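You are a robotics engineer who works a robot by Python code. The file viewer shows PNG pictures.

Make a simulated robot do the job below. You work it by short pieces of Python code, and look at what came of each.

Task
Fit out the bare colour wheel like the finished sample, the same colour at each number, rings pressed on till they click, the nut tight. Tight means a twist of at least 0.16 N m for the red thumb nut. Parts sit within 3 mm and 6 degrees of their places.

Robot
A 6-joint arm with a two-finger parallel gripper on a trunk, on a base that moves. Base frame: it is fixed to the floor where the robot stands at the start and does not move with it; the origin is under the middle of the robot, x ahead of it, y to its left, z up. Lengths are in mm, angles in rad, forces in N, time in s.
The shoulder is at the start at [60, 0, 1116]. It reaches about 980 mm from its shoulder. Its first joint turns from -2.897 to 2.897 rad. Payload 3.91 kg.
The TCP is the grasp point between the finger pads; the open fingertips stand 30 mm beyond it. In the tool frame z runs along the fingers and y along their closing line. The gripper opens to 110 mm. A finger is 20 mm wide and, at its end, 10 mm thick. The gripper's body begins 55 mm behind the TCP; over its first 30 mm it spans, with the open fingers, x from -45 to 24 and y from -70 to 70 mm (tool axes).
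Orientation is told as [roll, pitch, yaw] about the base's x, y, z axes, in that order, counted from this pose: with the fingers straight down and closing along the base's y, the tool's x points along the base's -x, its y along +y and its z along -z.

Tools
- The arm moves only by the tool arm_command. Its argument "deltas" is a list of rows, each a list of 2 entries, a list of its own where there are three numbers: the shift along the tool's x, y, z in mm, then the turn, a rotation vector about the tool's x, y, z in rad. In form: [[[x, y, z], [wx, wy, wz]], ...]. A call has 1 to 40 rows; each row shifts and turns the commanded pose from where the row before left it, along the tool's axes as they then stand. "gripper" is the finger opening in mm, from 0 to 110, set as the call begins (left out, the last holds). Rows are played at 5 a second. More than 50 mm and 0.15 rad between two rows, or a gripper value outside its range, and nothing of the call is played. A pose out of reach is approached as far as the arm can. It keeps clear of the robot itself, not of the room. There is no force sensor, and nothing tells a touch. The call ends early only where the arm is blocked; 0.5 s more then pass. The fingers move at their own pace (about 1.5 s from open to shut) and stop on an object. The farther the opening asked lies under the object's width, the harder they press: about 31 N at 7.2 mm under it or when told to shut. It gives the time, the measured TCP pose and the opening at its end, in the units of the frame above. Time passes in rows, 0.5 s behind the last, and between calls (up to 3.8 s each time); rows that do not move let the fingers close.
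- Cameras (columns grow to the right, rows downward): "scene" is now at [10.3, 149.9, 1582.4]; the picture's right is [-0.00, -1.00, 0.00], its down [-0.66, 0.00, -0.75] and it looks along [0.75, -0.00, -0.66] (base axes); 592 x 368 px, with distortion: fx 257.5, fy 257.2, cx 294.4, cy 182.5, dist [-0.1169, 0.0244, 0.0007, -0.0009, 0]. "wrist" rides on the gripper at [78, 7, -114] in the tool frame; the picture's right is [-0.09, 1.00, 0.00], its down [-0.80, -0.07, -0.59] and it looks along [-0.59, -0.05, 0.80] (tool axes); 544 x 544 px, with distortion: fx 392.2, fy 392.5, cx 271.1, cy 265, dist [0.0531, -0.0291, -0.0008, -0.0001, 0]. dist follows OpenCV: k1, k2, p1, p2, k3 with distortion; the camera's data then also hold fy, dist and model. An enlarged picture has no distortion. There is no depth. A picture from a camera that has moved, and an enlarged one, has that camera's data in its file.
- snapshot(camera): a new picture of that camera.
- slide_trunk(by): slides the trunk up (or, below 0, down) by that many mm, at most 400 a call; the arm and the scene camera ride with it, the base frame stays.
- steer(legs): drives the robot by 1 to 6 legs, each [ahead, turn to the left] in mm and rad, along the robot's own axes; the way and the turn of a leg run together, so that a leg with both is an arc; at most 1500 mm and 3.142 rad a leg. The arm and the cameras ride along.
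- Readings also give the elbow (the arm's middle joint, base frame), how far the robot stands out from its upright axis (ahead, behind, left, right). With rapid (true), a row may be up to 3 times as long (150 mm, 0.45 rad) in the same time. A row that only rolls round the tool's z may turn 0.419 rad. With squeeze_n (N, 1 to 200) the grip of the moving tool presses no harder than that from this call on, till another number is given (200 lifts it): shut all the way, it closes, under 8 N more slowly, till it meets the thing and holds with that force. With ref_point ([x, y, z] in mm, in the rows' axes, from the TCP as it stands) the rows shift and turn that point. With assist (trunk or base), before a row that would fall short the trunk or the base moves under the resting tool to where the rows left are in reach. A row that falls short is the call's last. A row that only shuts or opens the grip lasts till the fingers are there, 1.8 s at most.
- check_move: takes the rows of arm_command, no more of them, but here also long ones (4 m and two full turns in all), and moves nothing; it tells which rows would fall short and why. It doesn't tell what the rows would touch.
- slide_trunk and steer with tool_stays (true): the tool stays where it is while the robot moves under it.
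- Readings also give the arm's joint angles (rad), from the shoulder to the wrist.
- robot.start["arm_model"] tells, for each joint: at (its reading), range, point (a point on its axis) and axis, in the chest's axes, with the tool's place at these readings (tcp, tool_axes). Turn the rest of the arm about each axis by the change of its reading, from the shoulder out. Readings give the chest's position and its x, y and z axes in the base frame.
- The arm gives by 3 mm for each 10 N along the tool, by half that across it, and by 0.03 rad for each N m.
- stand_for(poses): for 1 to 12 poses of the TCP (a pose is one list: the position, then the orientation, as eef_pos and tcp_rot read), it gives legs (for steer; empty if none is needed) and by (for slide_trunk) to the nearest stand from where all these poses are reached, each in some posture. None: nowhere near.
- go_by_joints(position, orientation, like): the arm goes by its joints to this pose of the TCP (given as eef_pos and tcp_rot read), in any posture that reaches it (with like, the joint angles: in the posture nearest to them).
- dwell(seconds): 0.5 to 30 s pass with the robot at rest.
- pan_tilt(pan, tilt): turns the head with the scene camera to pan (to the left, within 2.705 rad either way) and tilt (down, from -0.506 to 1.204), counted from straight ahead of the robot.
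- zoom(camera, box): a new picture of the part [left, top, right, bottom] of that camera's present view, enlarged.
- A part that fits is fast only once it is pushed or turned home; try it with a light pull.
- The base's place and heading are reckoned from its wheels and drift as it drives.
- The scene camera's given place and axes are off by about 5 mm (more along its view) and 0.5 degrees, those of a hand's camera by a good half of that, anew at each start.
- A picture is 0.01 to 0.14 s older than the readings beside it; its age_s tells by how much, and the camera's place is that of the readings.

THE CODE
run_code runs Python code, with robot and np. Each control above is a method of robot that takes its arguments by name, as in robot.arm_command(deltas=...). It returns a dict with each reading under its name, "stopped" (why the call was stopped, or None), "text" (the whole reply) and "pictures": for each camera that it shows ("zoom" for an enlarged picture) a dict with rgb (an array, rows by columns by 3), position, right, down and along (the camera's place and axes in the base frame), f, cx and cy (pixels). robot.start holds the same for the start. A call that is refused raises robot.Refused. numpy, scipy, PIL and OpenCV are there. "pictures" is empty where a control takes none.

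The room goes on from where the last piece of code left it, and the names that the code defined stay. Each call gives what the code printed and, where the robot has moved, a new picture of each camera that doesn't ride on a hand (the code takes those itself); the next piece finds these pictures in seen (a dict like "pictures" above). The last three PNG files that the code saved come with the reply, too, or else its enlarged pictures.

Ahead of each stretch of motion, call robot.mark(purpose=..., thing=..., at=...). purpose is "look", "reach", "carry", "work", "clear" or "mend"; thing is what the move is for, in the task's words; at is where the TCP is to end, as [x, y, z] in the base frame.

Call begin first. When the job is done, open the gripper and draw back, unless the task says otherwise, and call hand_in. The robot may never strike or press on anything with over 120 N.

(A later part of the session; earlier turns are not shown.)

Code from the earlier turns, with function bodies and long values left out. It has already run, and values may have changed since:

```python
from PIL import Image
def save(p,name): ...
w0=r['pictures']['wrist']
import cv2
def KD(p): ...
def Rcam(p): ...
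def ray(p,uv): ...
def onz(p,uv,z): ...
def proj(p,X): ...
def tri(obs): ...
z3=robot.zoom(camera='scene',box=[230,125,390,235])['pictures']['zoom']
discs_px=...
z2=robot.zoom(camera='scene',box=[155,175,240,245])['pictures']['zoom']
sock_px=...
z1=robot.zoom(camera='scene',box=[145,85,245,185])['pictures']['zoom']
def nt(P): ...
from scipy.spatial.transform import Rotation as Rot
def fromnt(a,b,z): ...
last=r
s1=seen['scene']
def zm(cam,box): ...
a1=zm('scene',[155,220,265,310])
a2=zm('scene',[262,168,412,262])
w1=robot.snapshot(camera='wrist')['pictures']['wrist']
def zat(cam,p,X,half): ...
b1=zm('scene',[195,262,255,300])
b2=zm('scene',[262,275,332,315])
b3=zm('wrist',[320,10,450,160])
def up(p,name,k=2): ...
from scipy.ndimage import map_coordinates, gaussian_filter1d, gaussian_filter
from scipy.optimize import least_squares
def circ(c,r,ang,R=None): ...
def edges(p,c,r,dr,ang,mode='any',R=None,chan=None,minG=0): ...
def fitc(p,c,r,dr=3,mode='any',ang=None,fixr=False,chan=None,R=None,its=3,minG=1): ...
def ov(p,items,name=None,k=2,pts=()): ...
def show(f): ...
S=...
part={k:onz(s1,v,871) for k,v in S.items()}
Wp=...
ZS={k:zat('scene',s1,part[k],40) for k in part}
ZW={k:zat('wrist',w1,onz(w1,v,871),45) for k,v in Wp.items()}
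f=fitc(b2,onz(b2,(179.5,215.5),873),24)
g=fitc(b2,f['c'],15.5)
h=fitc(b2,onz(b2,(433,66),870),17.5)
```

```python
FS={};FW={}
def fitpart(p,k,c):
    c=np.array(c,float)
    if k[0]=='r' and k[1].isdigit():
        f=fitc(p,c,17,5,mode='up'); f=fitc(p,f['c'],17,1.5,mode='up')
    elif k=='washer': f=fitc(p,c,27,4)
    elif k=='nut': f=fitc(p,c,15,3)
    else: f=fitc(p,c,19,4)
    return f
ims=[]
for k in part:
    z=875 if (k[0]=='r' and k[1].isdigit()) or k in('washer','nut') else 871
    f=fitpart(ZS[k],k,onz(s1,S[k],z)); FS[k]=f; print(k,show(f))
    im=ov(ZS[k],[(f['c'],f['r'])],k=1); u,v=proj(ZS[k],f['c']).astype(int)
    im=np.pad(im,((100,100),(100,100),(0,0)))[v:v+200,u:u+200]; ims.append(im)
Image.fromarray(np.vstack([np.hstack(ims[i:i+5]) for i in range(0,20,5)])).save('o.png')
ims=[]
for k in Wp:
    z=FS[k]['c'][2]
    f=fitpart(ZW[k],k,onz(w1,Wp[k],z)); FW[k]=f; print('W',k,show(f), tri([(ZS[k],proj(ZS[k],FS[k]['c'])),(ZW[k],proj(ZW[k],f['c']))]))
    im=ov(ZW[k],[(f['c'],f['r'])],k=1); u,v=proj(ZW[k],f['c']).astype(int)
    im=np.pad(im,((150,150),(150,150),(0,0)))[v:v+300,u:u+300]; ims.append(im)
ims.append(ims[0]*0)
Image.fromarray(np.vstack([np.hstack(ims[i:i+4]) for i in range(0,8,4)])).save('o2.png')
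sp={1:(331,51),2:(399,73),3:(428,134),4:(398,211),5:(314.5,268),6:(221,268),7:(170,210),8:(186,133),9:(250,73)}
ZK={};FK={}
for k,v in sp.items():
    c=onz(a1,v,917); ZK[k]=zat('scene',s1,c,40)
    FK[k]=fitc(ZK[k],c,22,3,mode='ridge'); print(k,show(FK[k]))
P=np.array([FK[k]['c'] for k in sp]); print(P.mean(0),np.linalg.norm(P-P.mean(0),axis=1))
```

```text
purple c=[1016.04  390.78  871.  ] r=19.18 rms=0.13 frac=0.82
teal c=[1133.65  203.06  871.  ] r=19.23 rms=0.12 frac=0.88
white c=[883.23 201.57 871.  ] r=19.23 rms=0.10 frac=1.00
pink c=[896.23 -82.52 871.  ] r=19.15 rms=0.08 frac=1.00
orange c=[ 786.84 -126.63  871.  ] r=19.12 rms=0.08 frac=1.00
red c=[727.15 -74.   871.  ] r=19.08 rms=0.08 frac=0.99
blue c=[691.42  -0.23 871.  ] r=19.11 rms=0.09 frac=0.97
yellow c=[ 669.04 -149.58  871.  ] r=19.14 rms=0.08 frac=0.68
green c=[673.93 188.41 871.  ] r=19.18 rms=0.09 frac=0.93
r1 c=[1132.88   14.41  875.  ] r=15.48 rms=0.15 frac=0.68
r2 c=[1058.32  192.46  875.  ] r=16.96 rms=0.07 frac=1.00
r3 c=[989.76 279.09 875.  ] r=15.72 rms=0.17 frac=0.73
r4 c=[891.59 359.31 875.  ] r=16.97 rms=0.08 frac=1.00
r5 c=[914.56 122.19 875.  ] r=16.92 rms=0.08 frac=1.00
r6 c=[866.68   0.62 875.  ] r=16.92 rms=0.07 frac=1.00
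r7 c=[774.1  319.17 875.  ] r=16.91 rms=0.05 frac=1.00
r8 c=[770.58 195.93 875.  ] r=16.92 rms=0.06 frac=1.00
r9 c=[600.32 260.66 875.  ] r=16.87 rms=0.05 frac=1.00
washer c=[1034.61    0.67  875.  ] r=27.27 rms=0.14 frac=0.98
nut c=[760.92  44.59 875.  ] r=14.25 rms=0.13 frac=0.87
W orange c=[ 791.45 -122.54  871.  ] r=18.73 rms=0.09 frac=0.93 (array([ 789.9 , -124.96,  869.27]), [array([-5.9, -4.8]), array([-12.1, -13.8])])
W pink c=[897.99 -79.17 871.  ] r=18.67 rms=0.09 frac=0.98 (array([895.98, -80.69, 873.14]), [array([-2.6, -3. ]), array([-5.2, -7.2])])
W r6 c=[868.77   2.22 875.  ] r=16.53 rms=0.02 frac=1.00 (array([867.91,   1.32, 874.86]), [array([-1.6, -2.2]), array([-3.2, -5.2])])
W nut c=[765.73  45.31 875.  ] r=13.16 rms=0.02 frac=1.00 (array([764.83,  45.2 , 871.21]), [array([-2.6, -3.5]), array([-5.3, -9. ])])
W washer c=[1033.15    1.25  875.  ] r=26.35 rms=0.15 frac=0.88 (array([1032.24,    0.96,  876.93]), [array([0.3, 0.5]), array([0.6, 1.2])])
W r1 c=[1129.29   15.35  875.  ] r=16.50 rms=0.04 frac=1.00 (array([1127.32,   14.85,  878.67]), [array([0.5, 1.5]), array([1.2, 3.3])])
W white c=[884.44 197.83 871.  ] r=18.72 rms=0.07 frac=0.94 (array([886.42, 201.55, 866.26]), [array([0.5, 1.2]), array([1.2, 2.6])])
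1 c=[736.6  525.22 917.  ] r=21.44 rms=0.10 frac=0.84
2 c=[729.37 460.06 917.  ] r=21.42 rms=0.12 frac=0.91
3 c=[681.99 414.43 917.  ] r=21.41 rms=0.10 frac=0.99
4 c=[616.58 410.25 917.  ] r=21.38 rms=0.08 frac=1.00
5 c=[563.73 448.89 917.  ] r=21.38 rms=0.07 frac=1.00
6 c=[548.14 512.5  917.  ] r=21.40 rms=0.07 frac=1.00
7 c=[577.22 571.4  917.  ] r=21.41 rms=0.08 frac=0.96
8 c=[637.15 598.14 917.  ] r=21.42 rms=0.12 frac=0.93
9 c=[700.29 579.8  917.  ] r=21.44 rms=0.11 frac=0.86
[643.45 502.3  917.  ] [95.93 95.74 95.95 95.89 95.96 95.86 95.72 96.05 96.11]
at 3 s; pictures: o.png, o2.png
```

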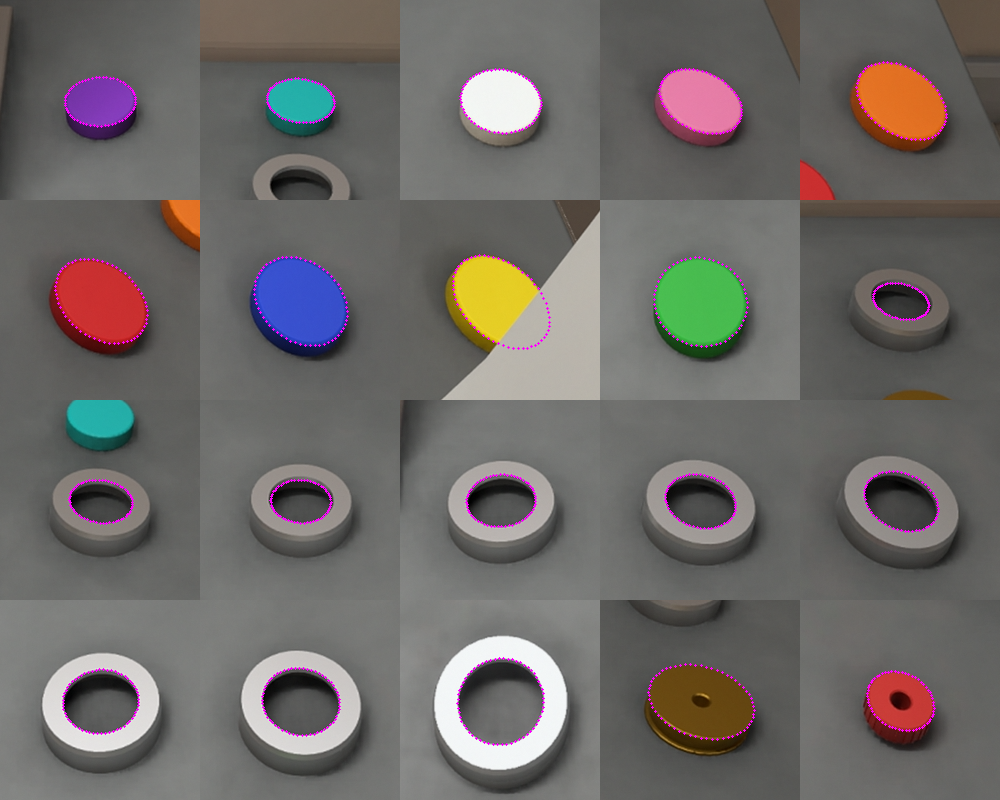

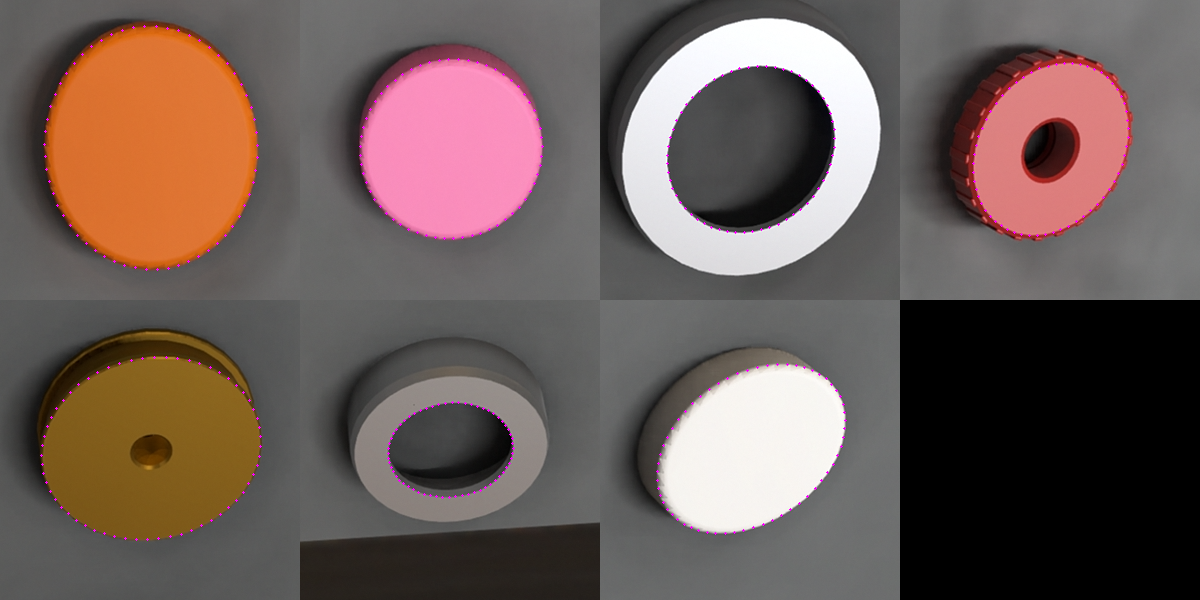

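```python
R0=np.diag([-1.,1,-1])
def Rof(rpy): return Rot.from_euler('xyz',rpy).as_matrix()@R0
def rpyof(R): return Rot.from_matrix(R@R0.T).as_euler('xyz')
def camtool(p,r):
    R=Rof(r['tcp_rot']); return R.T@(np.array(p['position'])-r['eef_pos']), R.T@Rcam(p)
np.set_printoptions(precision=4)
print(camtool(w0,robot.start)); print(camtool(w1,last)); print(last['eef_pos'],last['tcp_rot'],w1['position'],w1['right'])
np.set_printoptions(precision=2)
fl=zm('wrist',[95,175,185,265]); fr=zm('wrist',[385,155,475,245])
Image.fromarray(np.hstack([fl['rgb'],fr['rgb']])).save('o.png')
fs=zm('scene',[425,115,525,195]); up(fs,'o2.png')
```

```text
(array([  78.8875,    6.6874, -112.5857]), array([[-0.0895, -0.8016, -0.5912],
       [ 0.996 , -0.0718, -0.0535],
       [ 0.0004, -0.5936,  0.8048]]))
(array([  77.5883,    7.9228, -112.1146]), array([[-0.0892, -0.8004, -0.5927],
       [ 0.996 , -0.0705, -0.0548],
       [ 0.0021, -0.5953,  0.8035]]))
[810.5, -112.8, 1241.5] [0.001, 0.001, 0.25] [ 733.5 -124.4 1353.7] [-0.16    0.9872 -0.0011]
at 3 s; pictures: o.png, o2.png
```

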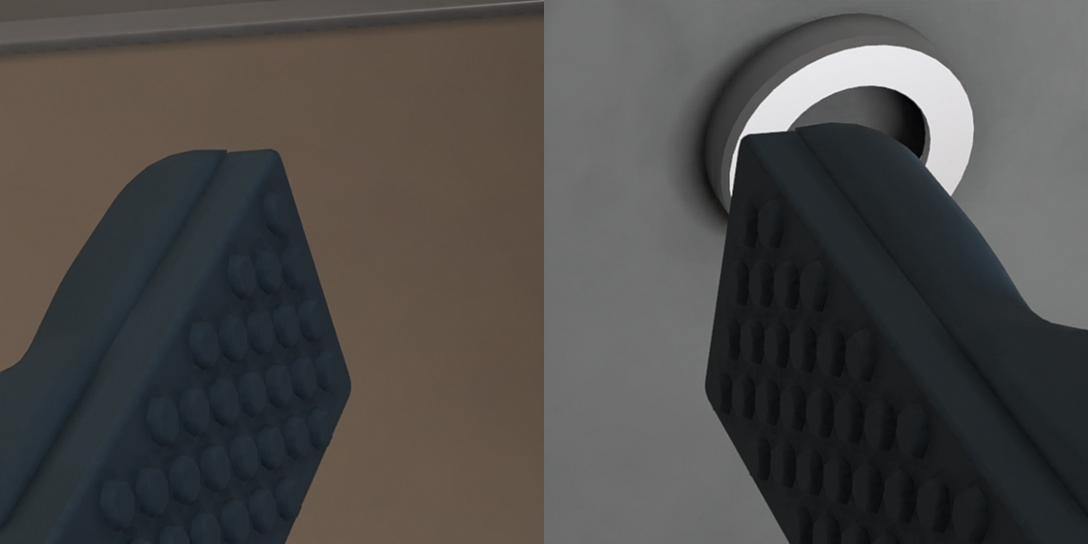

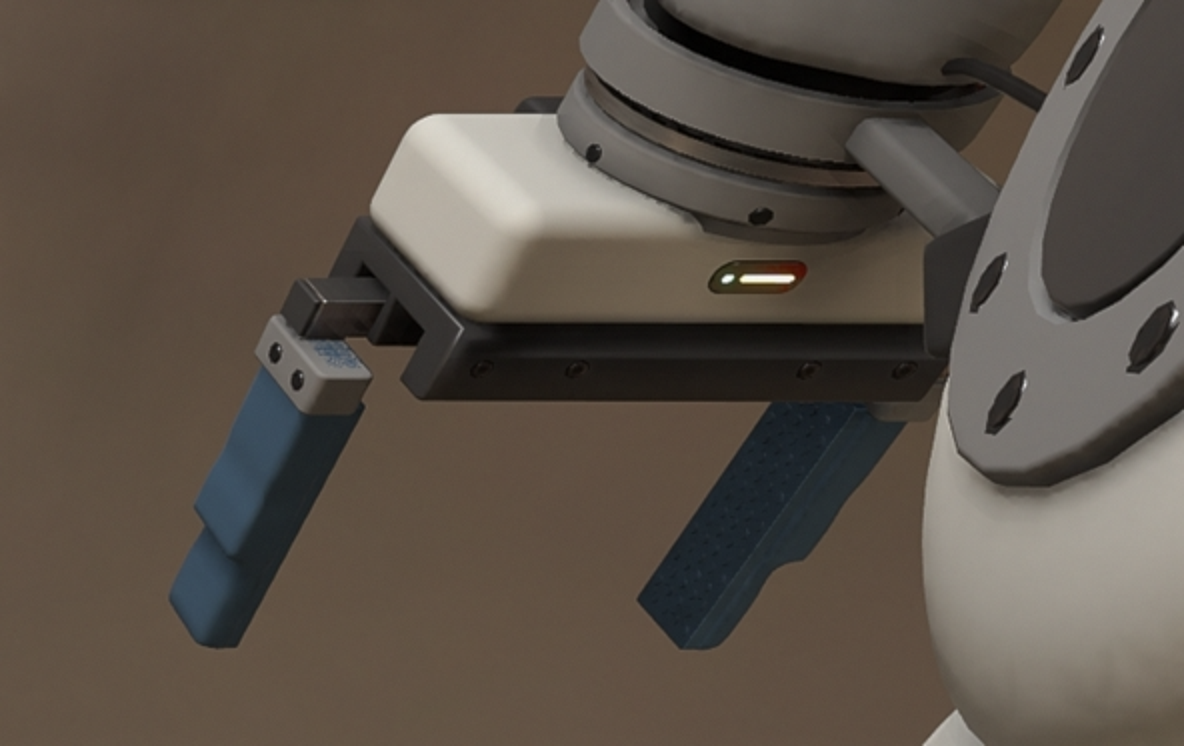

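```python
CT=np.array([78.2,7.2,-112.6]); RCT=Rot.from_matrix([camtool(w0,robot.start)[1],camtool(w1,last)[1]]).mean().as_matrix()
def intool(p):
    # the same picture, with its camera given in the tool frame
    Rw=Rcam(p); q=dict(p); 
    R=RCT@(Rcam(p.get('parent',p)).T@Rw)
    q['position']=CT.copy(); q['right'],q['down'],q['along']=R[:,0],R[:,1],R[:,2]; return q
print(fl['right'],w1['right'])
for p,uvs,y in ((fl,[(277,149),(352,388)],-55),(fr,[(744-544,133),(705-544,388)],55)):
    q=intool(p)
    for uv in uvs:
        d=ray(q,uv)[0]; X=CT+d*(y-CT[1])/d[1]; X2=CT+d*(30-CT[2])/d[2]; print(X,X2)
Rt=Rof(last['tcp_rot'])
for uv in [(237/2,647/2),(682/2,648/2),(637/2,599/2)]:
    print(Rt.T@(onz(fs,uv,last['eef_pos'][2]-30)-last['eef_pos']))
```

```text
[-0.16  0.99 -0.  ] [-0.16  0.99 -0.  ]
[  5.99 -55.    38.87] [ 10.22 -51.36  30.  ]
[-13.98 -55.    38.76] [ -8.65 -51.4   30.  ]
[13.62 55.   22.69] [10.13 57.58 30.  ]
[-4.48 55.   23.32] [-8.54 57.35 30.  ]
[ 9.56 50.97 30.06]
[ 10.16 -63.27  29.95]
[ -9.2  -63.07  29.93]
at 3 s; pictures: none, as the robot has not moved
```

```python
sm=zm('scene',[170,112,300,225]); up(sm,'o.png'); up(z1,'o2.png')
hub=zat('scene',s1,[643,502,925],22); up(hub,'o3.png')
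```

```text
at 3 s; pictures: o.png, o2.png, o3.png
```

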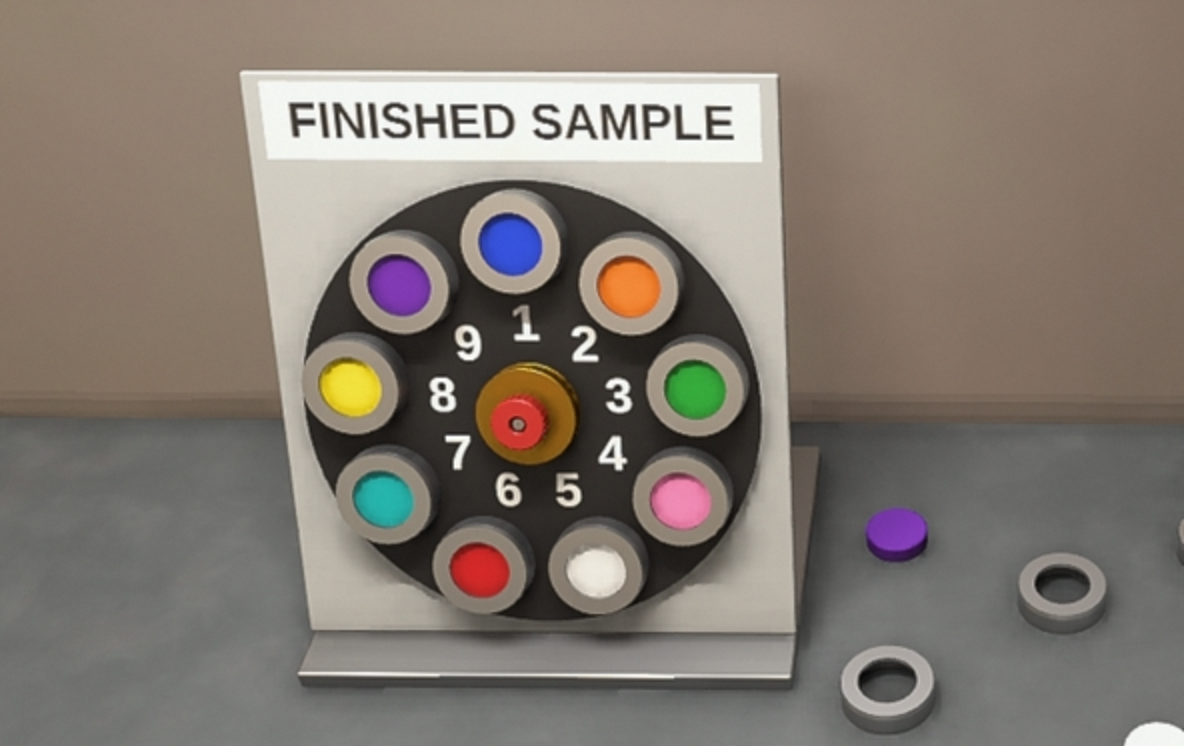

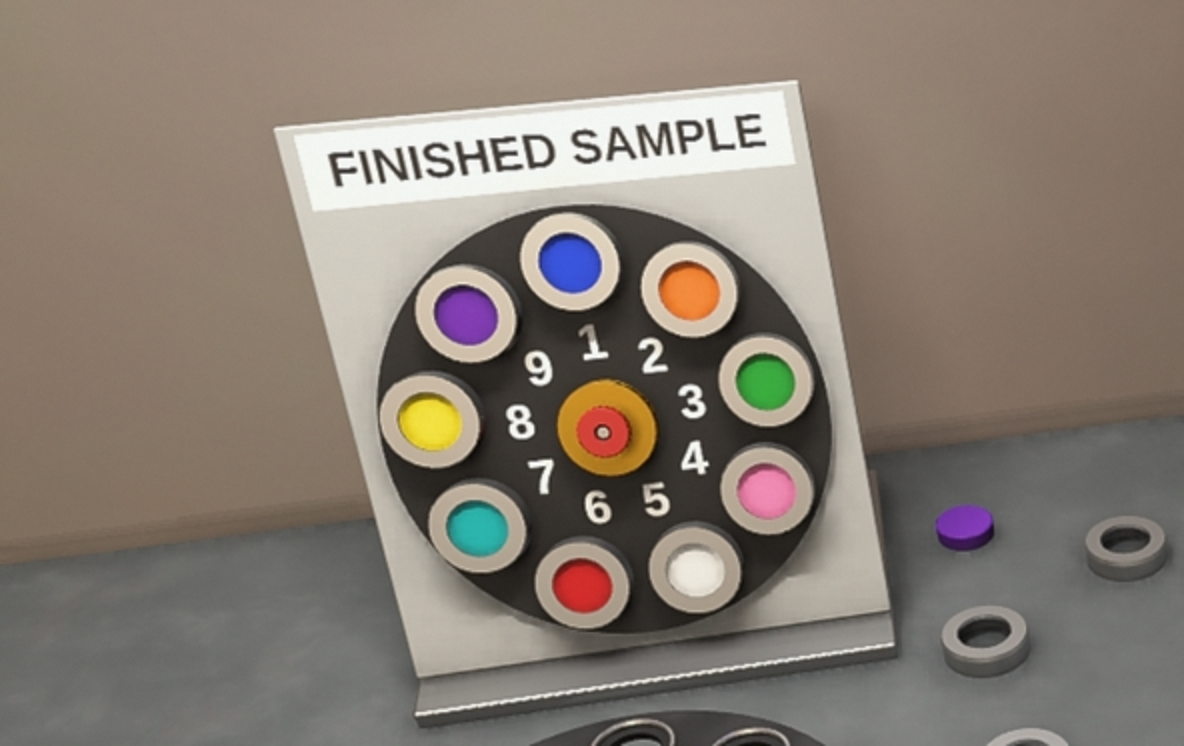

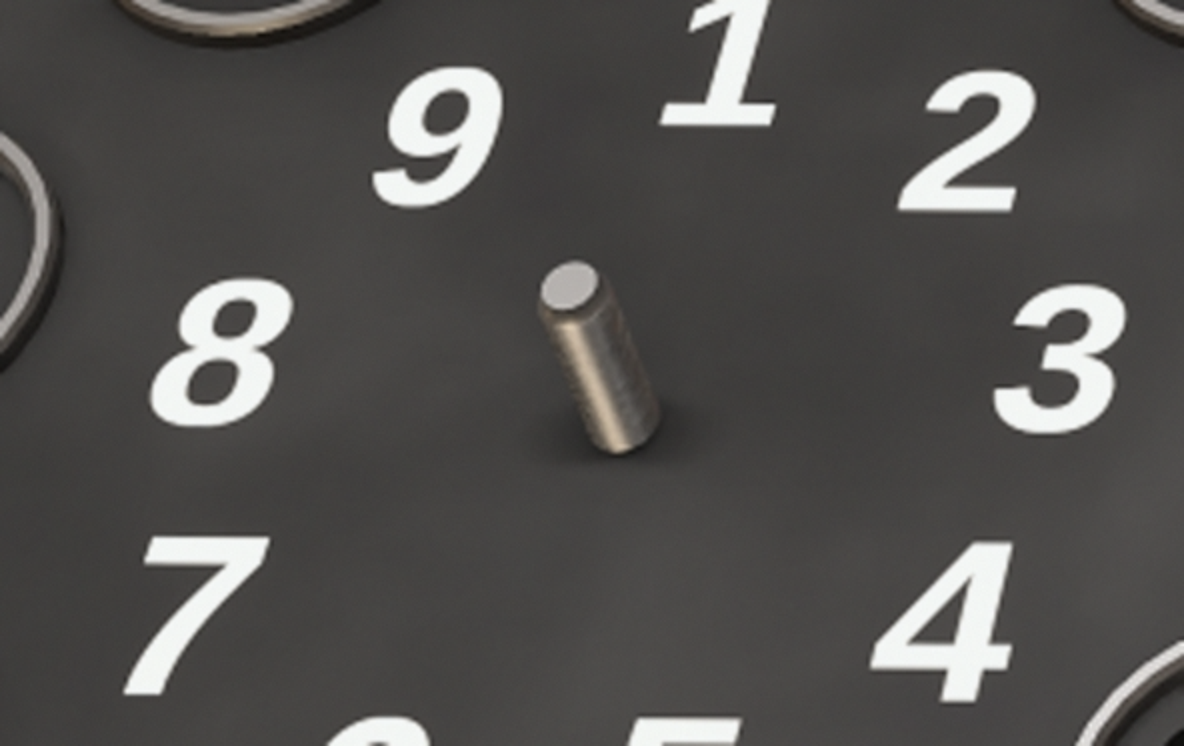

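```python
h2=lambda uv:(np.array(uv,float)+.5)/2-.5
for nm,uv in dict(fr=(794,677),br=(819,449),bbr=(795,633),fl=(299,675),bbl=(311,629)).items(): print(nm,onz(sm,h2(uv),868),nt(onz(sm,h2(uv),868)))
for z in (1100,1120,1140,1160): 
    A=onz(sm,h2((778,74)),z);B=onz(sm,h2((240,71)),z); print(z,nt(A),nt(B),np.linalg.norm(A-B))
cw=P.mean(0)
# stud
for z in (910,913,917): print('stud foot',onz(hub,h2((622,416)),z))
for z in (935,940,945): print('stud top',onz(hub,h2((570,286)),z))
k=5; f=FK[k]
for rr,mode in ((16,'up'),): 
    for z in (911,912,913,914): g=fitc(ZK[k],f['c']+[2,1,z-917],rr,2,mode=mode); print(z,show(g))
print(show(f))
print(nt(part['purple']),nt(part['r4']))
```

```text
fr [886.82 414.14 868.  ] [960.41 188.59 868.  ]
br [1080.87  464.17  868.  ] [1160.8   190.46  868.  ]
bbr [919.45 424.88 868.  ] [994.67 191.17 868.  ]
fl [818.35 690.56 868.  ] [960.47 473.37 868.  ]
bbl [852.18 703.43 868.  ] [996.4  477.72 868.  ]
1100 [1241.56  206.45 1100.  ] [1243.64  535.49 1100.  ] 329.0491515231237
1120 [1203.92  201.02 1120.  ] [1205.92  516.42 1120.  ] 315.406981061966
1140 [1166.29  195.6  1140.  ] [1168.2   497.36 1140.  ] 301.7648106008083
1160 [1128.65  190.17 1160.  ] [1130.48  478.29 1160.  ] 288.1226401396505
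stud foot [645.63 504.49 910.  ]
stud foot [644.11 502.92 913.  ]
stud foot [642.09 500.84 917.  ]
stud top [646.66 505.4  935.  ]
stud top [644.03 502.68 940.  ]
stud top [641.4  499.97 945.  ]
911 c=[564.47 449.75 911.  ] r=15.19 rms=0.06 frac=1.00
912 c=[564.09 449.3  912.  ] r=15.16 rms=0.06 frac=1.00
913 c=[563.7  448.86 913.  ] r=15.14 rms=0.06 frac=1.00
914 c=[563.32 448.42 914.  ] r=15.12 rms=0.06 frac=1.00
c=[563.73 448.89 917.  ] r=21.38 rms=0.07 frac=1.00
[1081.5   135.03  871.  ] [956.88 134.9  871.  ]
at 3 s; pictures: none, as the robot has not moved
```

```python
from scipy.spatial.transform import Slerp
LOG=[]
cmdP=np.array(w1['position'])-Rof([0,0,0.2495])@CT; cmdR=Rof([0,0,0.2495]); print(cmdP)
def profile(L,vmax,ain=3,aout=4):
    # fractions of the way at each row: smooth start and stop
    for N in range(2,41):
        k=np.arange(N)+.5
        v=np.minimum(1,np.minimum(k/ain,(N-k)/aout)); v=np.sin(v*np.pi/2)**1.3
        s=np.cumsum(v)/v.sum()
        if L*v.max()/v.sum()<=vmax: return s
    return s
def bez(ctrl,m=400):
    from math import comb
    C=np.array(ctrl,float); d=len(C)-1; u=np.linspace(0,1,m)[:,None]
    return sum(comb(d,i)*(1-u)**(d-i)*u**i*C[i] for i in range(d+1))
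def plan(ctrl,R1=None,vmax=46,rot_span=(0.05,0.92),ain=3,aout=4,P0=None,Rs=None):
    P0=cmdP if P0 is None else P0; Rs=cmdR if Rs is None else Rs
    R1=Rs if R1 is None else R1
    B=bez([P0]+list(ctrl)); d=np.r_[0,np.cumsum(np.linalg.norm(np.diff(B,axis=0),axis=1))]; L=d[-1]
    rv=Rot.from_matrix(Rs.T@R1).as_rotvec()
    while True:
        s=profile(L,vmax,ain,aout)
        w=np.clip((s-rot_span[0])/(rot_span[1]-rot_span[0]),0,1)
        if np.max(np.diff(np.r_[0,w]))*np.linalg.norm(rv)<0.145 or len(s)>=40: break
        vmax*=0.95
    Ps=np.stack([np.interp(s*L,d,B[:,i]) for i in range(3)],1)
    return [(p,Rs@Rot.from_rotvec(rv*wi).as_matrix()) for p,wi in zip(Ps,w)]
def rows_of(poses):
    p,R=cmdP,cmdR; rows=[]
    for q,Q in poses:
        rows.append([[float(v) for v in R.T@(q-p)],[float(v) for v in Rot.from_matrix(R.T@Q).as_rotvec()]]); p,R=q,Q
    return rows
def play(poses,check=True,**kw):
    global cmdP,cmdR,last
    rows=rows_of(poses)
    r=robot.arm_command(deltas=rows,**kw); last=r
    cmdP,cmdR=np.array(poses[-1][0],float),poses[-1][1]
    e=np.array(r['eef_pos'])-cmdP; er=Rot.from_matrix(Rof(r['tcp_rot'])@cmdR.T).as_rotvec()
    print('t=%.1f rows=%d pos=%s err=%s rerr(mrad)=%s w=%.1f %s'%(r['time'],len(rows),np.array(r['eef_pos']),e,er*1000,r['gripper_width'],r['stopped'] or ''))
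    LOG.append(dict(cmdP=cmdP.copy(),cmdR=cmdR.copy(),r={k:v for k,v in r.items() if k!='pictures'}))
    if r['stopped']: print(r['text']); raise RuntimeError('stopped')
    return r
def mark(purpose,thing,at): robot.mark(purpose=purpose,thing=thing,at=[float(v) for v in at])
def snap():
    w=robot.snapshot(camera='wrist')['pictures']['wrist']; 
    if LOG: LOG[-1]['cam']=(np.array(w['position']),Rcam(w))
    return w
Z=np.array([0,0,1.])
tgt=np.array([693.0,1.5,893+50]); RY=Rof([0,0,0.25])
ps=plan([cmdP+[-60,60,-60],tgt+80*Z,tgt],RY)
print(robot.check_move(deltas=rows_of(ps))['text'])
mark('reach','blue disc',tgt-50*Z)
r=play(ps,gripper=54); print(r['text'])
w2=snap(); save(w2,'w.png'); print(camtool(w2,r))
```

```text
[ 811.06 -112.07 1241.1 ]
every row is in reach
t=6.0 rows=11 pos=[692.2   0.4 943.4] err=[-0.8 -1.1  0.4] rerr(mrad)=[-1.22  0.72 -2.  ] w=53.4 
time: 6.0
eef_pos: [692.2, 0.4, 943.4]
tcp_rot: [-0.001, 0.001, 0.248]
gripper_width: 53.4
joint angles: [0.314, 0.288, 0.0, 2.536, -0.003, 0.318, -0.309]
elbow: [542.7, 9.7, 1486.2]
joints allow a turn about the tool's z of: [3.316, -2.618]
trunk travel left (down, up): [-541.0, 69.0]
robot x, y, heading: [335.5, 8.6, 0.25]
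stands out: [401.0, 260.0, 263.0, 263.0]
chest position: [334.1, 6.3, 1115.2]
chest axes: [[0.9691, 0.2467, -0.0001], [-0.2467, 0.9691, 0.0], [0.0001, 0.0, 1.0]]
head pan, tilt: [-0.002, 0.724]
(array([  76.95,    7.27, -112.63]), array([[-0.09, -0.8 , -0.59],
       [ 1.  , -0.07, -0.05],
       [-0.  , -0.6 ,  0.8 ]]))
at 6 s; pictures: scene, w.png
```

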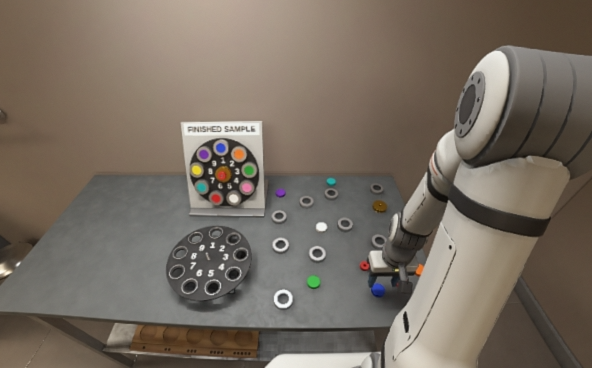

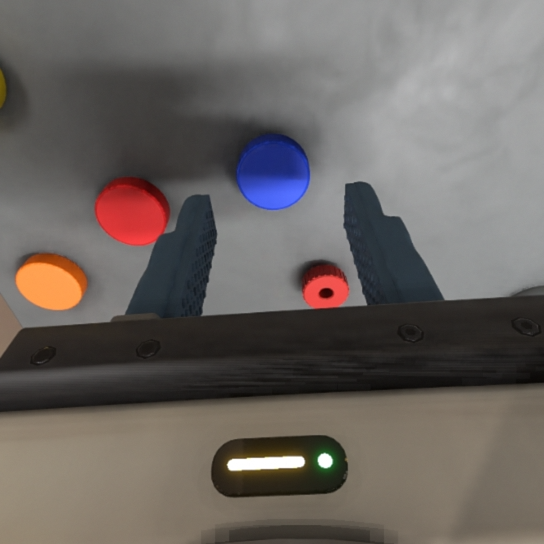

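```python
OBS=[]  # (name, picture, fitted circle)
Z2={}
for k,uv in dict(blue=(273,174),red=(131,213),orange=(51,283),nut=(326,292)).items():
    z=875 if k=='nut' else 871
    c=onz(w2,uv,z); p=zat('wrist',w2,c,55); Z2[k]=p
    f=fitc(p,c,13.2 if k=='nut' else 18.7,2); print(k,show(f)); OBS.append((k,p,f))
    if k in FW: print('   two wrist views',tri([(p,proj(p,f['c'])),(ZW[k],proj(ZW[k],FW[k]['c']))]))
fl2=zm('wrist',[155,170,245,260]); fr2=zm('wrist',[315,155,405,245])
Image.fromarray(np.hstack([fl2['rgb'],fr2['rgb']])).save('o.png')
Image.fromarray(np.hstack([ov(p,[(f['c'],f['r'])],k=1) for k,p,f in OBS[:2]])).save('o2.png')
Image.fromarray(np.hstack([ov(p,[(f['c'],f['r'])],k=1) for k,p,f in OBS[2:]])).save('o3.png')
```

```text
blue c=[696.67   2.83 871.  ] r=18.51 rms=0.10 frac=0.87
red c=[731.31 -68.49 871.  ] r=18.50 rms=0.10 frac=0.88
orange c=[ 784.77 -117.28  871.  ] r=18.87 rms=0.17 frac=0.42
   two wrist views (array([ 792.59, -122.38,  862.31]), [array([-1.2, -0.8]), array([0.6, 0.8])])
nut c=[763.67  46.16 875.  ] r=13.67 rms=0.13 frac=0.61
   two wrist views (array([765.95,  46.72, 872.07]), [array([-2.6, -1. ]), array([2. , 0.5])])
at 6 s; pictures: o.png, o2.png, o3.png
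```

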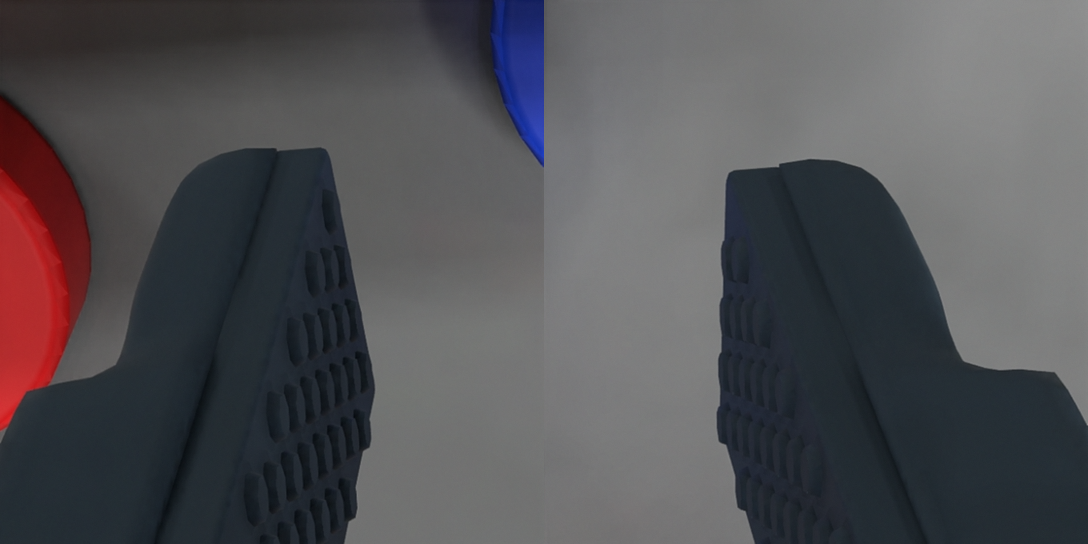

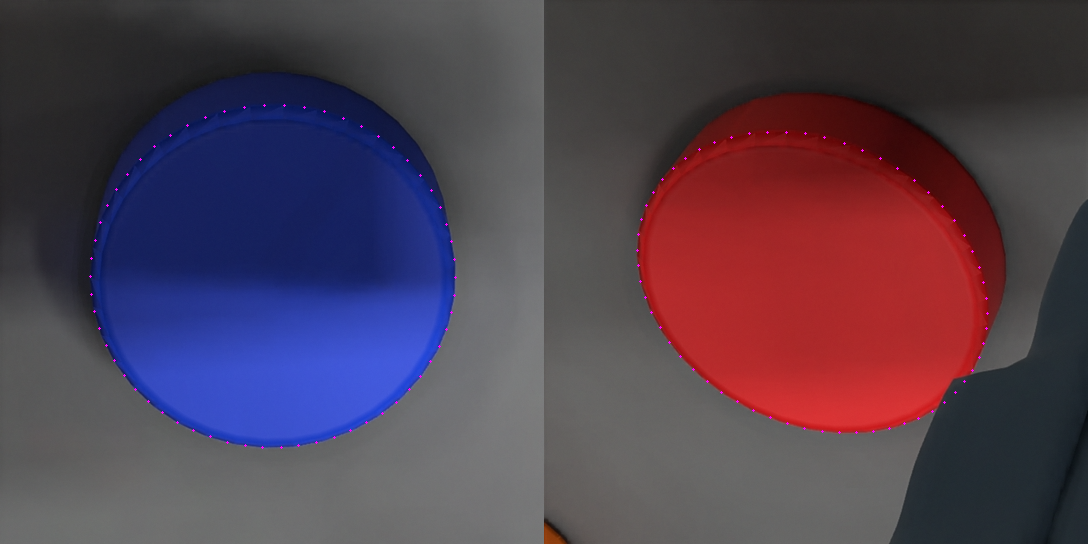

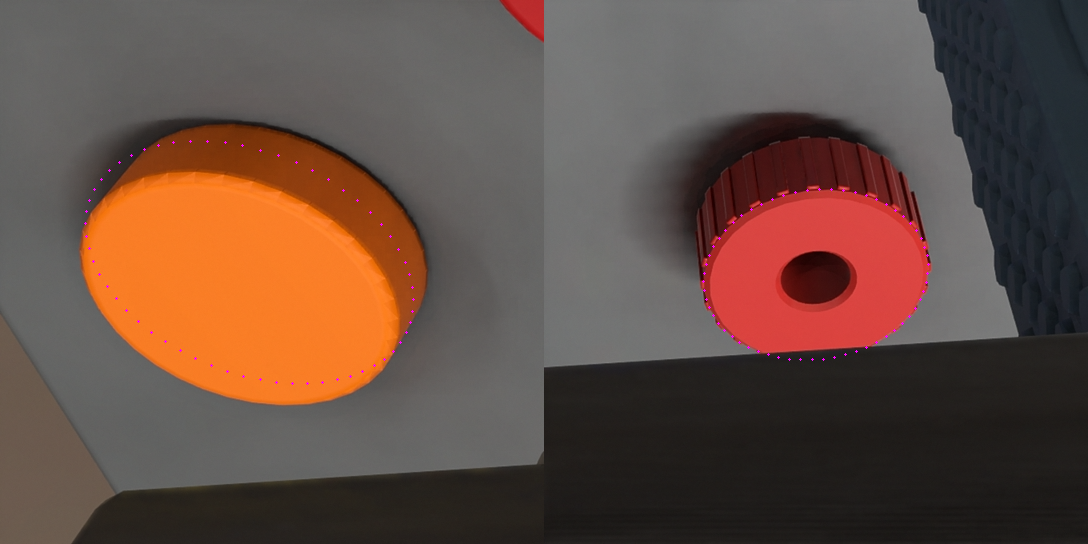

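```python
def intool(p,w):
    # picture p (w or an enlargement of w) with its camera given in the tool frame
    q=dict(p); R=RCT@(Rcam(w).T@Rcam(p)); q['position']=CT.copy(); q['right'],q['down'],q['along']=R[:,0],R[:,1],R[:,2]; return q
def shifted(p,d): q=dict(p); q['position']=np.array(p['position'])+d; return q
for nm,pa,ua,pb,ub,s in (('L step',fl,(227,150),fl2,(276,149),1),('R step',fr,(253,127),fr2,(235,164),-1),('L near',fl,(277,149),fl2,(326,148),1),('R near',fr,(200,133),fr2,(184,171),-1),('L far',fl,(352,388),fl2,(375,388),1)):
    X,e=tri([(shifted(intool(pa,w1),[0,s*28,0]),ua),(intool(pb,w2),ub)]); print(nm,X,e)
f=fitc(Z2['orange'],onz(Z2['orange'],(240,288),871),18.5,1.5); print(show(f)); OBS[2]=('orange',Z2['orange'],f)
print(tri([(Z2['orange'],proj(Z2['orange'],f['c'])),(ZW['orange'],proj(ZW['orange'],FW['orange']['c']))]))
p=Z2['nut']; f=fitc(p,onz(p,(816-544,281),872),4.8,0.6,mode='up'); print(show(f))
p1=ZW['nut']; f1=fitc(p1,onz(p1,proj(p1,FW['nut']['c']),872),4.8,0.8,mode='up'); print(show(f1))
print(tri([(p,proj(p,f['c'])),(p1,proj(p1,f1['c']))]))
# disc height from near-side bottom edge
for k,p,f in OBS[:3]:
    c=onz(p,proj(p,f['c']),868); v=np.array(p['position'])-c; a0=np.arctan2(v[1],v[0])
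    for h in (8,9,10,11):
        g=fitc(p,c-h*Z,18.8,1.5,ang=a0+np.linspace(-1.2,1.2,50),fixr=True); print(k,h,(g['c']-c),g['frac'])
```

```text
L step [  9.2  -27.79  32.53] [array([0.1, 0.7]), array([-0.1, -0.7])]
R step [ 9.3  33.64 32.01] [array([-0. , -0.2]), array([0. , 0.2])]
L near [  8.89 -24.47  32.7 ] [array([0.1, 0.7]), array([-0.1, -0.7])]
R near [ 9.05 30.37 32.21] [array([0. , 0.4]), array([-0. , -0.4])]
L far [-10.04 -24.37  32.39] [array([-0.1, -0.7]), array([0.1, 0.8])]
c=[ 789.22 -119.23  871.  ] r=18.53 rms=0.08 frac=0.97
(array([ 792.31, -121.97,  867.21]), [array([-5. , -3.3]), array([2.8, 3.2])])
c=[766.78  47.41 872.  ] r=4.97 rms=0.10 frac=0.88
c=[765.94  46.38 872.  ] r=5.04 rms=0.01 frac=0.99
(array([765.91,  46.61, 872.86]), [array([-3.8, -1.5]), array([2.8, 0.8])])
blue 8 [-0.55 -0.08 -8.  ] 1.0
blue 9 [-0.25 -0.03 -9.  ] 1.0
blue 10 [  0.05   0.01 -10.  ] 1.0
blue 11 [  0.35   0.07 -11.  ] 1.0
red 8 [-0.89  0.47 -8.  ] 0.96
red 9 [-0.4   0.23 -9.  ] 0.96
red 10 [  0.08  -0.01 -10.  ] 0.96
red 11 [  0.57  -0.26 -11.  ] 0.94
orange 8 [-2.21  0.72 -8.  ] 0.7
orange 9 [-1.52  0.39 -9.  ] 0.78
orange 10 [ -0.71  -0.22 -10.  ] 0.78
orange 11 [  0.09  -0.64 -11.  ] 0.78
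at 6 s; pictures: none, as the robot has not moved
```

```python
TIP=np.array([-0.5,2.95,32.3])
def Rtool(w): return Rcam(w)@RCT.T
def tool2w(w,X): return np.array(w['position'])+Rtool(w)@(np.array(X)-CT)
def w2tool(w,X): return Rtool(w).T@(np.array(X)-np.array(w['position']))+CT
ZD=867.6; RD=18.83; HD=9.8; ZT=857.2
def cylfit(p,c,r,h,dr=2.0,its=4,mask=None,R=None,minG=1.5,halves=(1,1),chan=None):
    # outline of an upright cylinder: far edge of its top, near edge of its bottom
    c=np.array(c,float); Rm=np.eye(3) if R is None else R; ax=Rm[:,2]
    for it in range(its):
        v=Rm.T@(np.array(p['position'])-c); a0=np.arctan2(v[1],v[0]); a=np.linspace(-1.35,1.35,60)
        qs=[]
        for cc,an,use in ((c,a0+np.pi+a,halves[0]),(c-h*ax,a0+a,halves[1])):
            if not use: continue
            Q,g=edges(p,cc,r,dr,an,'any',R,chan,minG)
            if mask is not None and len(Q): Q=Q[mask(Q)]
            qs.append(((Q-cc)@Rm)[:,:2])
        q=np.vstack(qs); x=np.zeros(2); f=lambda x:np.linalg.norm(q-x,axis=1)-r
        for sc in (1.0,0.3,0.12): x=least_squares(f,x,loss='cauchy',f_scale=sc).x
        res=f(x); c=c+Rm@np.r_[x,0]; dr=max(dr*0.6,0.7)
    inl=np.abs(res)<0.35
    return dict(c=c,r=r+float(np.median(res[inl])),rms=float(np.sqrt((res[inl]**2).mean())),frac=inl.sum()/(60*sum(halves)),p=p)
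p=Z2['blue']; f=cylfit(p,onz(p,proj(p,OBS[0][2]['c']),ZD),RD,HD); print(show(f))
tip=tool2w(w2,TIP); d=np.r_[f['c'][:2],ZT+5.5]-tip; print(tip,d)
def descend(d,vmax=22,R1=None,pre=0.55):
    end=cmdP+d
    return plan([end-d[2]*Z*(1-0.25),end-d[2]*Z*(1-pre),end],R1,vmax=vmax,ain=1.5,aout=3,rot_span=(0,0.6))
r=play(descend(d))
w3=snap(); print(tool2w(w3,TIP))
p=zat('wrist',w3,f['c'],75); g=cylfit(p,f['c'],RD,HD); print(show(g), w2tool(w3,g['c'])-TIP)
ov(p,[(g['c'],RD),(g['c']-HD*Z,RD)],'o.png',k=1);
sc=zat('scene',seen['scene'],f['c'],30); save(sc,'o2.png')
```

```text
c=[698.16   3.09 867.6 ] r=18.85 rms=0.04 frac=1.00
[693.21   4.24 911.22] [  4.95  -1.16 -48.52]
t=7.0 rows=4 pos=[697.1   0.1 895. ] err=[-0.85 -0.24  0.52] rerr(mrad)=[ 0.23  3.15 -2.  ] w=53.4 
[696.41   4.15 862.55]
c=[695.2    3.71 867.6 ] r=18.76 rms=0.08 frac=1.00 [ 1.28 -0.13 -5.05]
at 7 s; pictures: scene, o.png, o2.png
```

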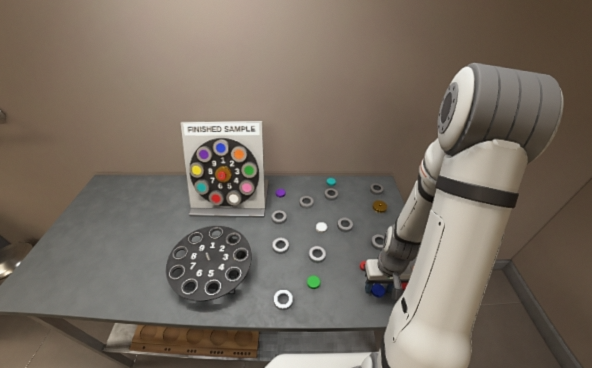

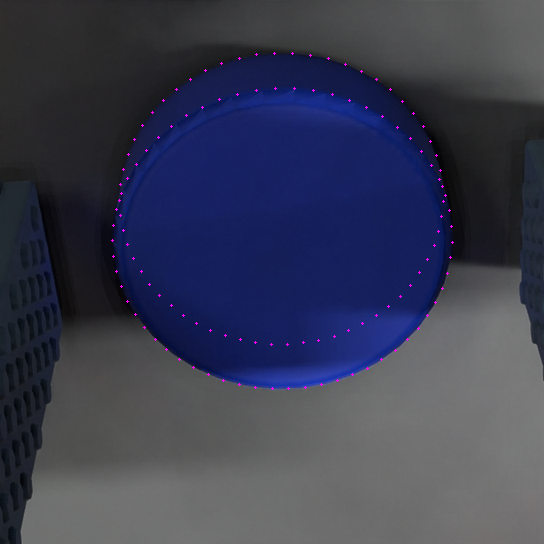

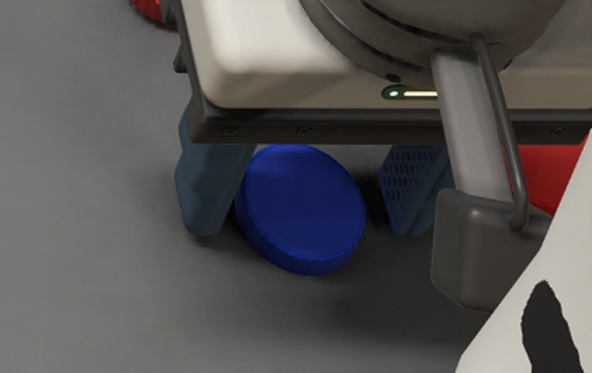

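```python
print(last['text'])
mark('reach','blue disc',cmdP)
r=play([(cmdP,cmdR)],gripper=32)
w4=snap(); print(camtool(w4,r)[0],camtool(w3,LOG[-2]['r'])[0],tool2w(w4,TIP))
p=zat('wrist',w4,g['c'],75); q=intool(p,w4); RF=np.diag([1.,-1,-1])
hfit=cylfit(q,TIP+[1.3,0,-5],RD,HD,R=RF); print(show(hfit))
ov(q,[(hfit['c'],RD),(hfit['c']+HD*Z,RD)],'o.png',k=2);
```

```text
time: 7.0
eef_pos: [697.1, 0.1, 895.0]
tcp_rot: [0.001, 0.003, 0.248]
gripper_width: 53.4
joint angles: [0.316, 0.452, 0.0, 2.525, -0.005, 0.164, -0.309]
elbow: [599.5, 3.3, 1461.4]
joints allow a turn about the tool's z of: [3.316, -2.618]
trunk travel left (down, up): [-541.0, 69.0]
robot x, y, heading: [335.5, 8.6, 0.25]
stands out: [403.0, 260.0, 263.0, 263.0]
chest position: [334.2, 6.3, 1115.2]
chest axes: [[0.9691, 0.2467, -0.0002], [-0.2467, 0.9691, 0.0001], [0.0003, 0.0, 1.0]]
head pan, tilt: [-0.002, 0.724]
t=8.1 rows=1 pos=[697.9  -0.  895.6] err=[-0.05 -0.34  1.12] rerr(mrad)=[-1.22  0.72 -2.  ] w=35.7 
[  79.4     8.62 -112.23] [  78.63    8.28 -112.26] [696.19   4.3  862.99]
c=[ 0.09  2.94 27.3 ] r=18.83 rms=0.04 frac=0.92
at 8 s; pictures: scene, o.png
```

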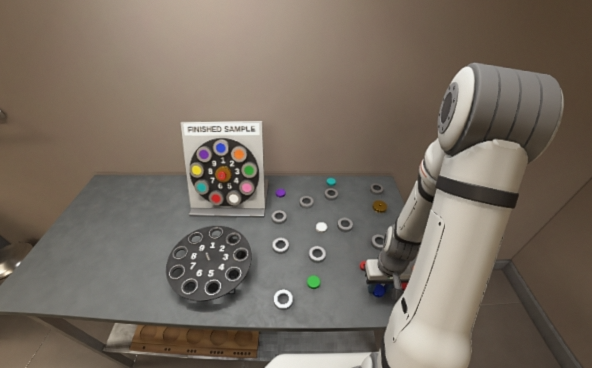

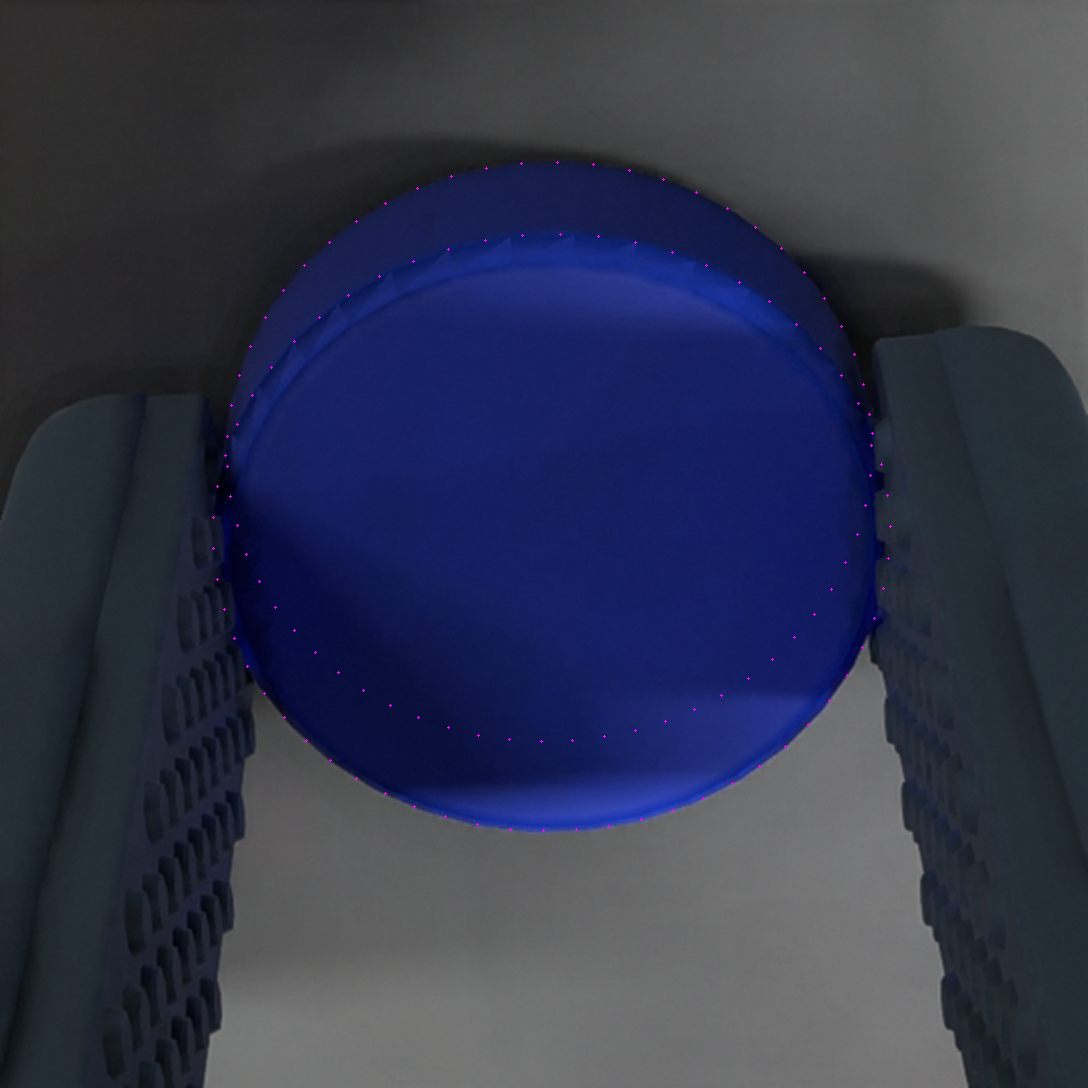

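```python
ZR=ZT+15.0
def refit_scene():
    for k in ('r1','r3'):
        FS[k]=fitc(ZS[k],FS[k]['c']+[1.0,0,0],16.95,2.0,mode='up',fixr=True)
refit_scene()
WP={}
for k in ('orange','pink','white'): WP[k]=(onz(ZW[k],proj(ZW[k],FW[k]['c']),ZD),1.5)
for k in ('r6','r1'): WP[k]=(onz(ZW[k],proj(ZW[k],FW[k]['c']),ZR),1.5)
WP['blue']=(np.array([697.0,3.3,ZD]),0.7); WP['red']=(onz(OBS[1][1],proj(OBS[1][1],OBS[1][2]['c']),ZD)-[1,0,0],1.0); WP['nut']=(np.array([765.9,46.6,872.5]),1.0)
C0=np.array(s1['position'])
def fixs(p,x):
    q=dict(p); Rr=Rot.from_rotvec(x[3:6]).as_matrix(); R=Rr@Rcam(p)
    q['position']=np.array(p['position'])+x[:3]; q['right'],q['down'],q['along']=R[:,0],R[:,1],R[:,2]; return q
SUV={k:(ZS[k],proj(ZS[k],FS[k]['c'])) for k in FS}; SUV.update({k:(ZK[k],proj(ZK[k],FK[k]['c'])) for k in FK})
def calib():
    def res(x):
        out=list(x[:3]/8)+list(x[3:6]/0.009)
        for k,(X,s) in WP.items():
            p,uv=SUV[k]; out+=list((onz(fixs(p,x),uv,X[2])-X)[:2]/s)
        for k in discs_px:
            p,uv=SUV[k]; q=fixs(p,x); Y=onz(q,uv,ZD)
            out.append((FS[k]['r']*np.linalg.norm(Y-q['position'])/np.linalg.norm(FS[k]['c']-C0)-RD)/0.25)
        return np.array(out)
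    s=least_squares(res,np.zeros(6)); print('cal',s.x[:3],s.x[3:]*1000,'res',s.fun[6:]); return s.x
XS=calib()
def spos(k,z): p,uv=SUV[k]; return onz(fixs(p,XS),uv,z)
for z in (910,917): print(z,spos(1,z),spos(5,z))
# wheel height from the two scene stands
def rel(zw):
    A=np.array([onz(z2,v,zw) for v in sock_px.values()]).mean(0)-np.array([onz(z3,discs_px[k],870) for k in ('green','purple','white')]).mean(0)
    B=np.array([onz(*SUV[k],zw) for k in range(1,10)]).mean(0)-np.array([onz(*SUV[k],870) for k in ('green','purple','white')]).mean(0)
    return A-B
for zw in (905,910,915,920,925): print(zw,rel(zw))
```

```text
cal [ 13.46   3.24 -13.45] [-2.19  2.1  -2.46] res [-0.51  0.37 -0.29  0.11  0.41  0.68 -0.24  0.33  0.43 -0.02  0.48 -0.69 -0.02 -0.45 -0.74  0.4   0.09  0.34  0.38  0.12  0.04 -0.11 -0.01  0.14
  0.23]
910 [744.31 521.43 910.  ] [573.57 446.68 910.  ]
917 [739.8  517.56 917.  ] [570.87 443.6  917.  ]
905 [5.56 0.6  0.  ]
910 [3.26 0.55 0.  ]
915 [0.95 0.51 0.  ]
920 [-1.35  0.46  0.  ]
925 [-3.66  0.42  0.  ]
at 8 s; pictures: none, as the robot has not moved
```

```python
ZC=913.6
SOCK={k:spos(k,ZC) for k in range(1,10)}
def tcp_for(X,R,loc): return np.array(X)-R@np.array(loc)
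def arc(end,R1=None,up0=70,up1=45,**kw):
    zt=max(cmdP[2]+up0*0.6,end[2]+up1)
    a=cmdP.copy(); a[2]=max(cmdP[2]+up0,min(zt,cmdP[2]+2*up0)); b=np.array(end,float); b[2]=zt
    m=cmdP+np.array([0,0,(a[2]-cmdP[2])*0.55])
    return plan([m,a,b,end],R1,**kw)
held=hfit['c'].copy()
end=tcp_for(SOCK[1]+Z*(-4+10.4+35),RY,held); print(end)
ps=arc(end,RY); print(np.array([p for p,R in ps]).round(0).T)
mark('carry','blue disc',end-35*Z)
r=play(ps)
w5=snap(); save(w5,'w.png')
p=zat('wrist',w5,tool2w(w5,held+[0,0,25]),100); up(p,'o.png')
```

```text
[742.81 516.61 982.3 ]
[[ 698.  698.  701.  704.  708.  711.  715.  719.  723.  727.  731.  734.  738.  741.  743.  743.]
 [   0.    4.   30.   70.  112.  156.  199.  243.  287.  331.  375.  419.  462.  496.  514.  517.]
 [ 902.  930.  962.  981.  993. 1000. 1005. 1009. 1011. 1011. 1010. 1007. 1003.  996.  987.  982.]]
t=11.7 rows=16 pos=[743.1 516.8 983.3] err=[0.29 0.19 1.  ] rerr(mrad)=[ 0.72  1.22 -2.  ] w=35.7
at 12 s; pictures: scene, w.png, o.png
```

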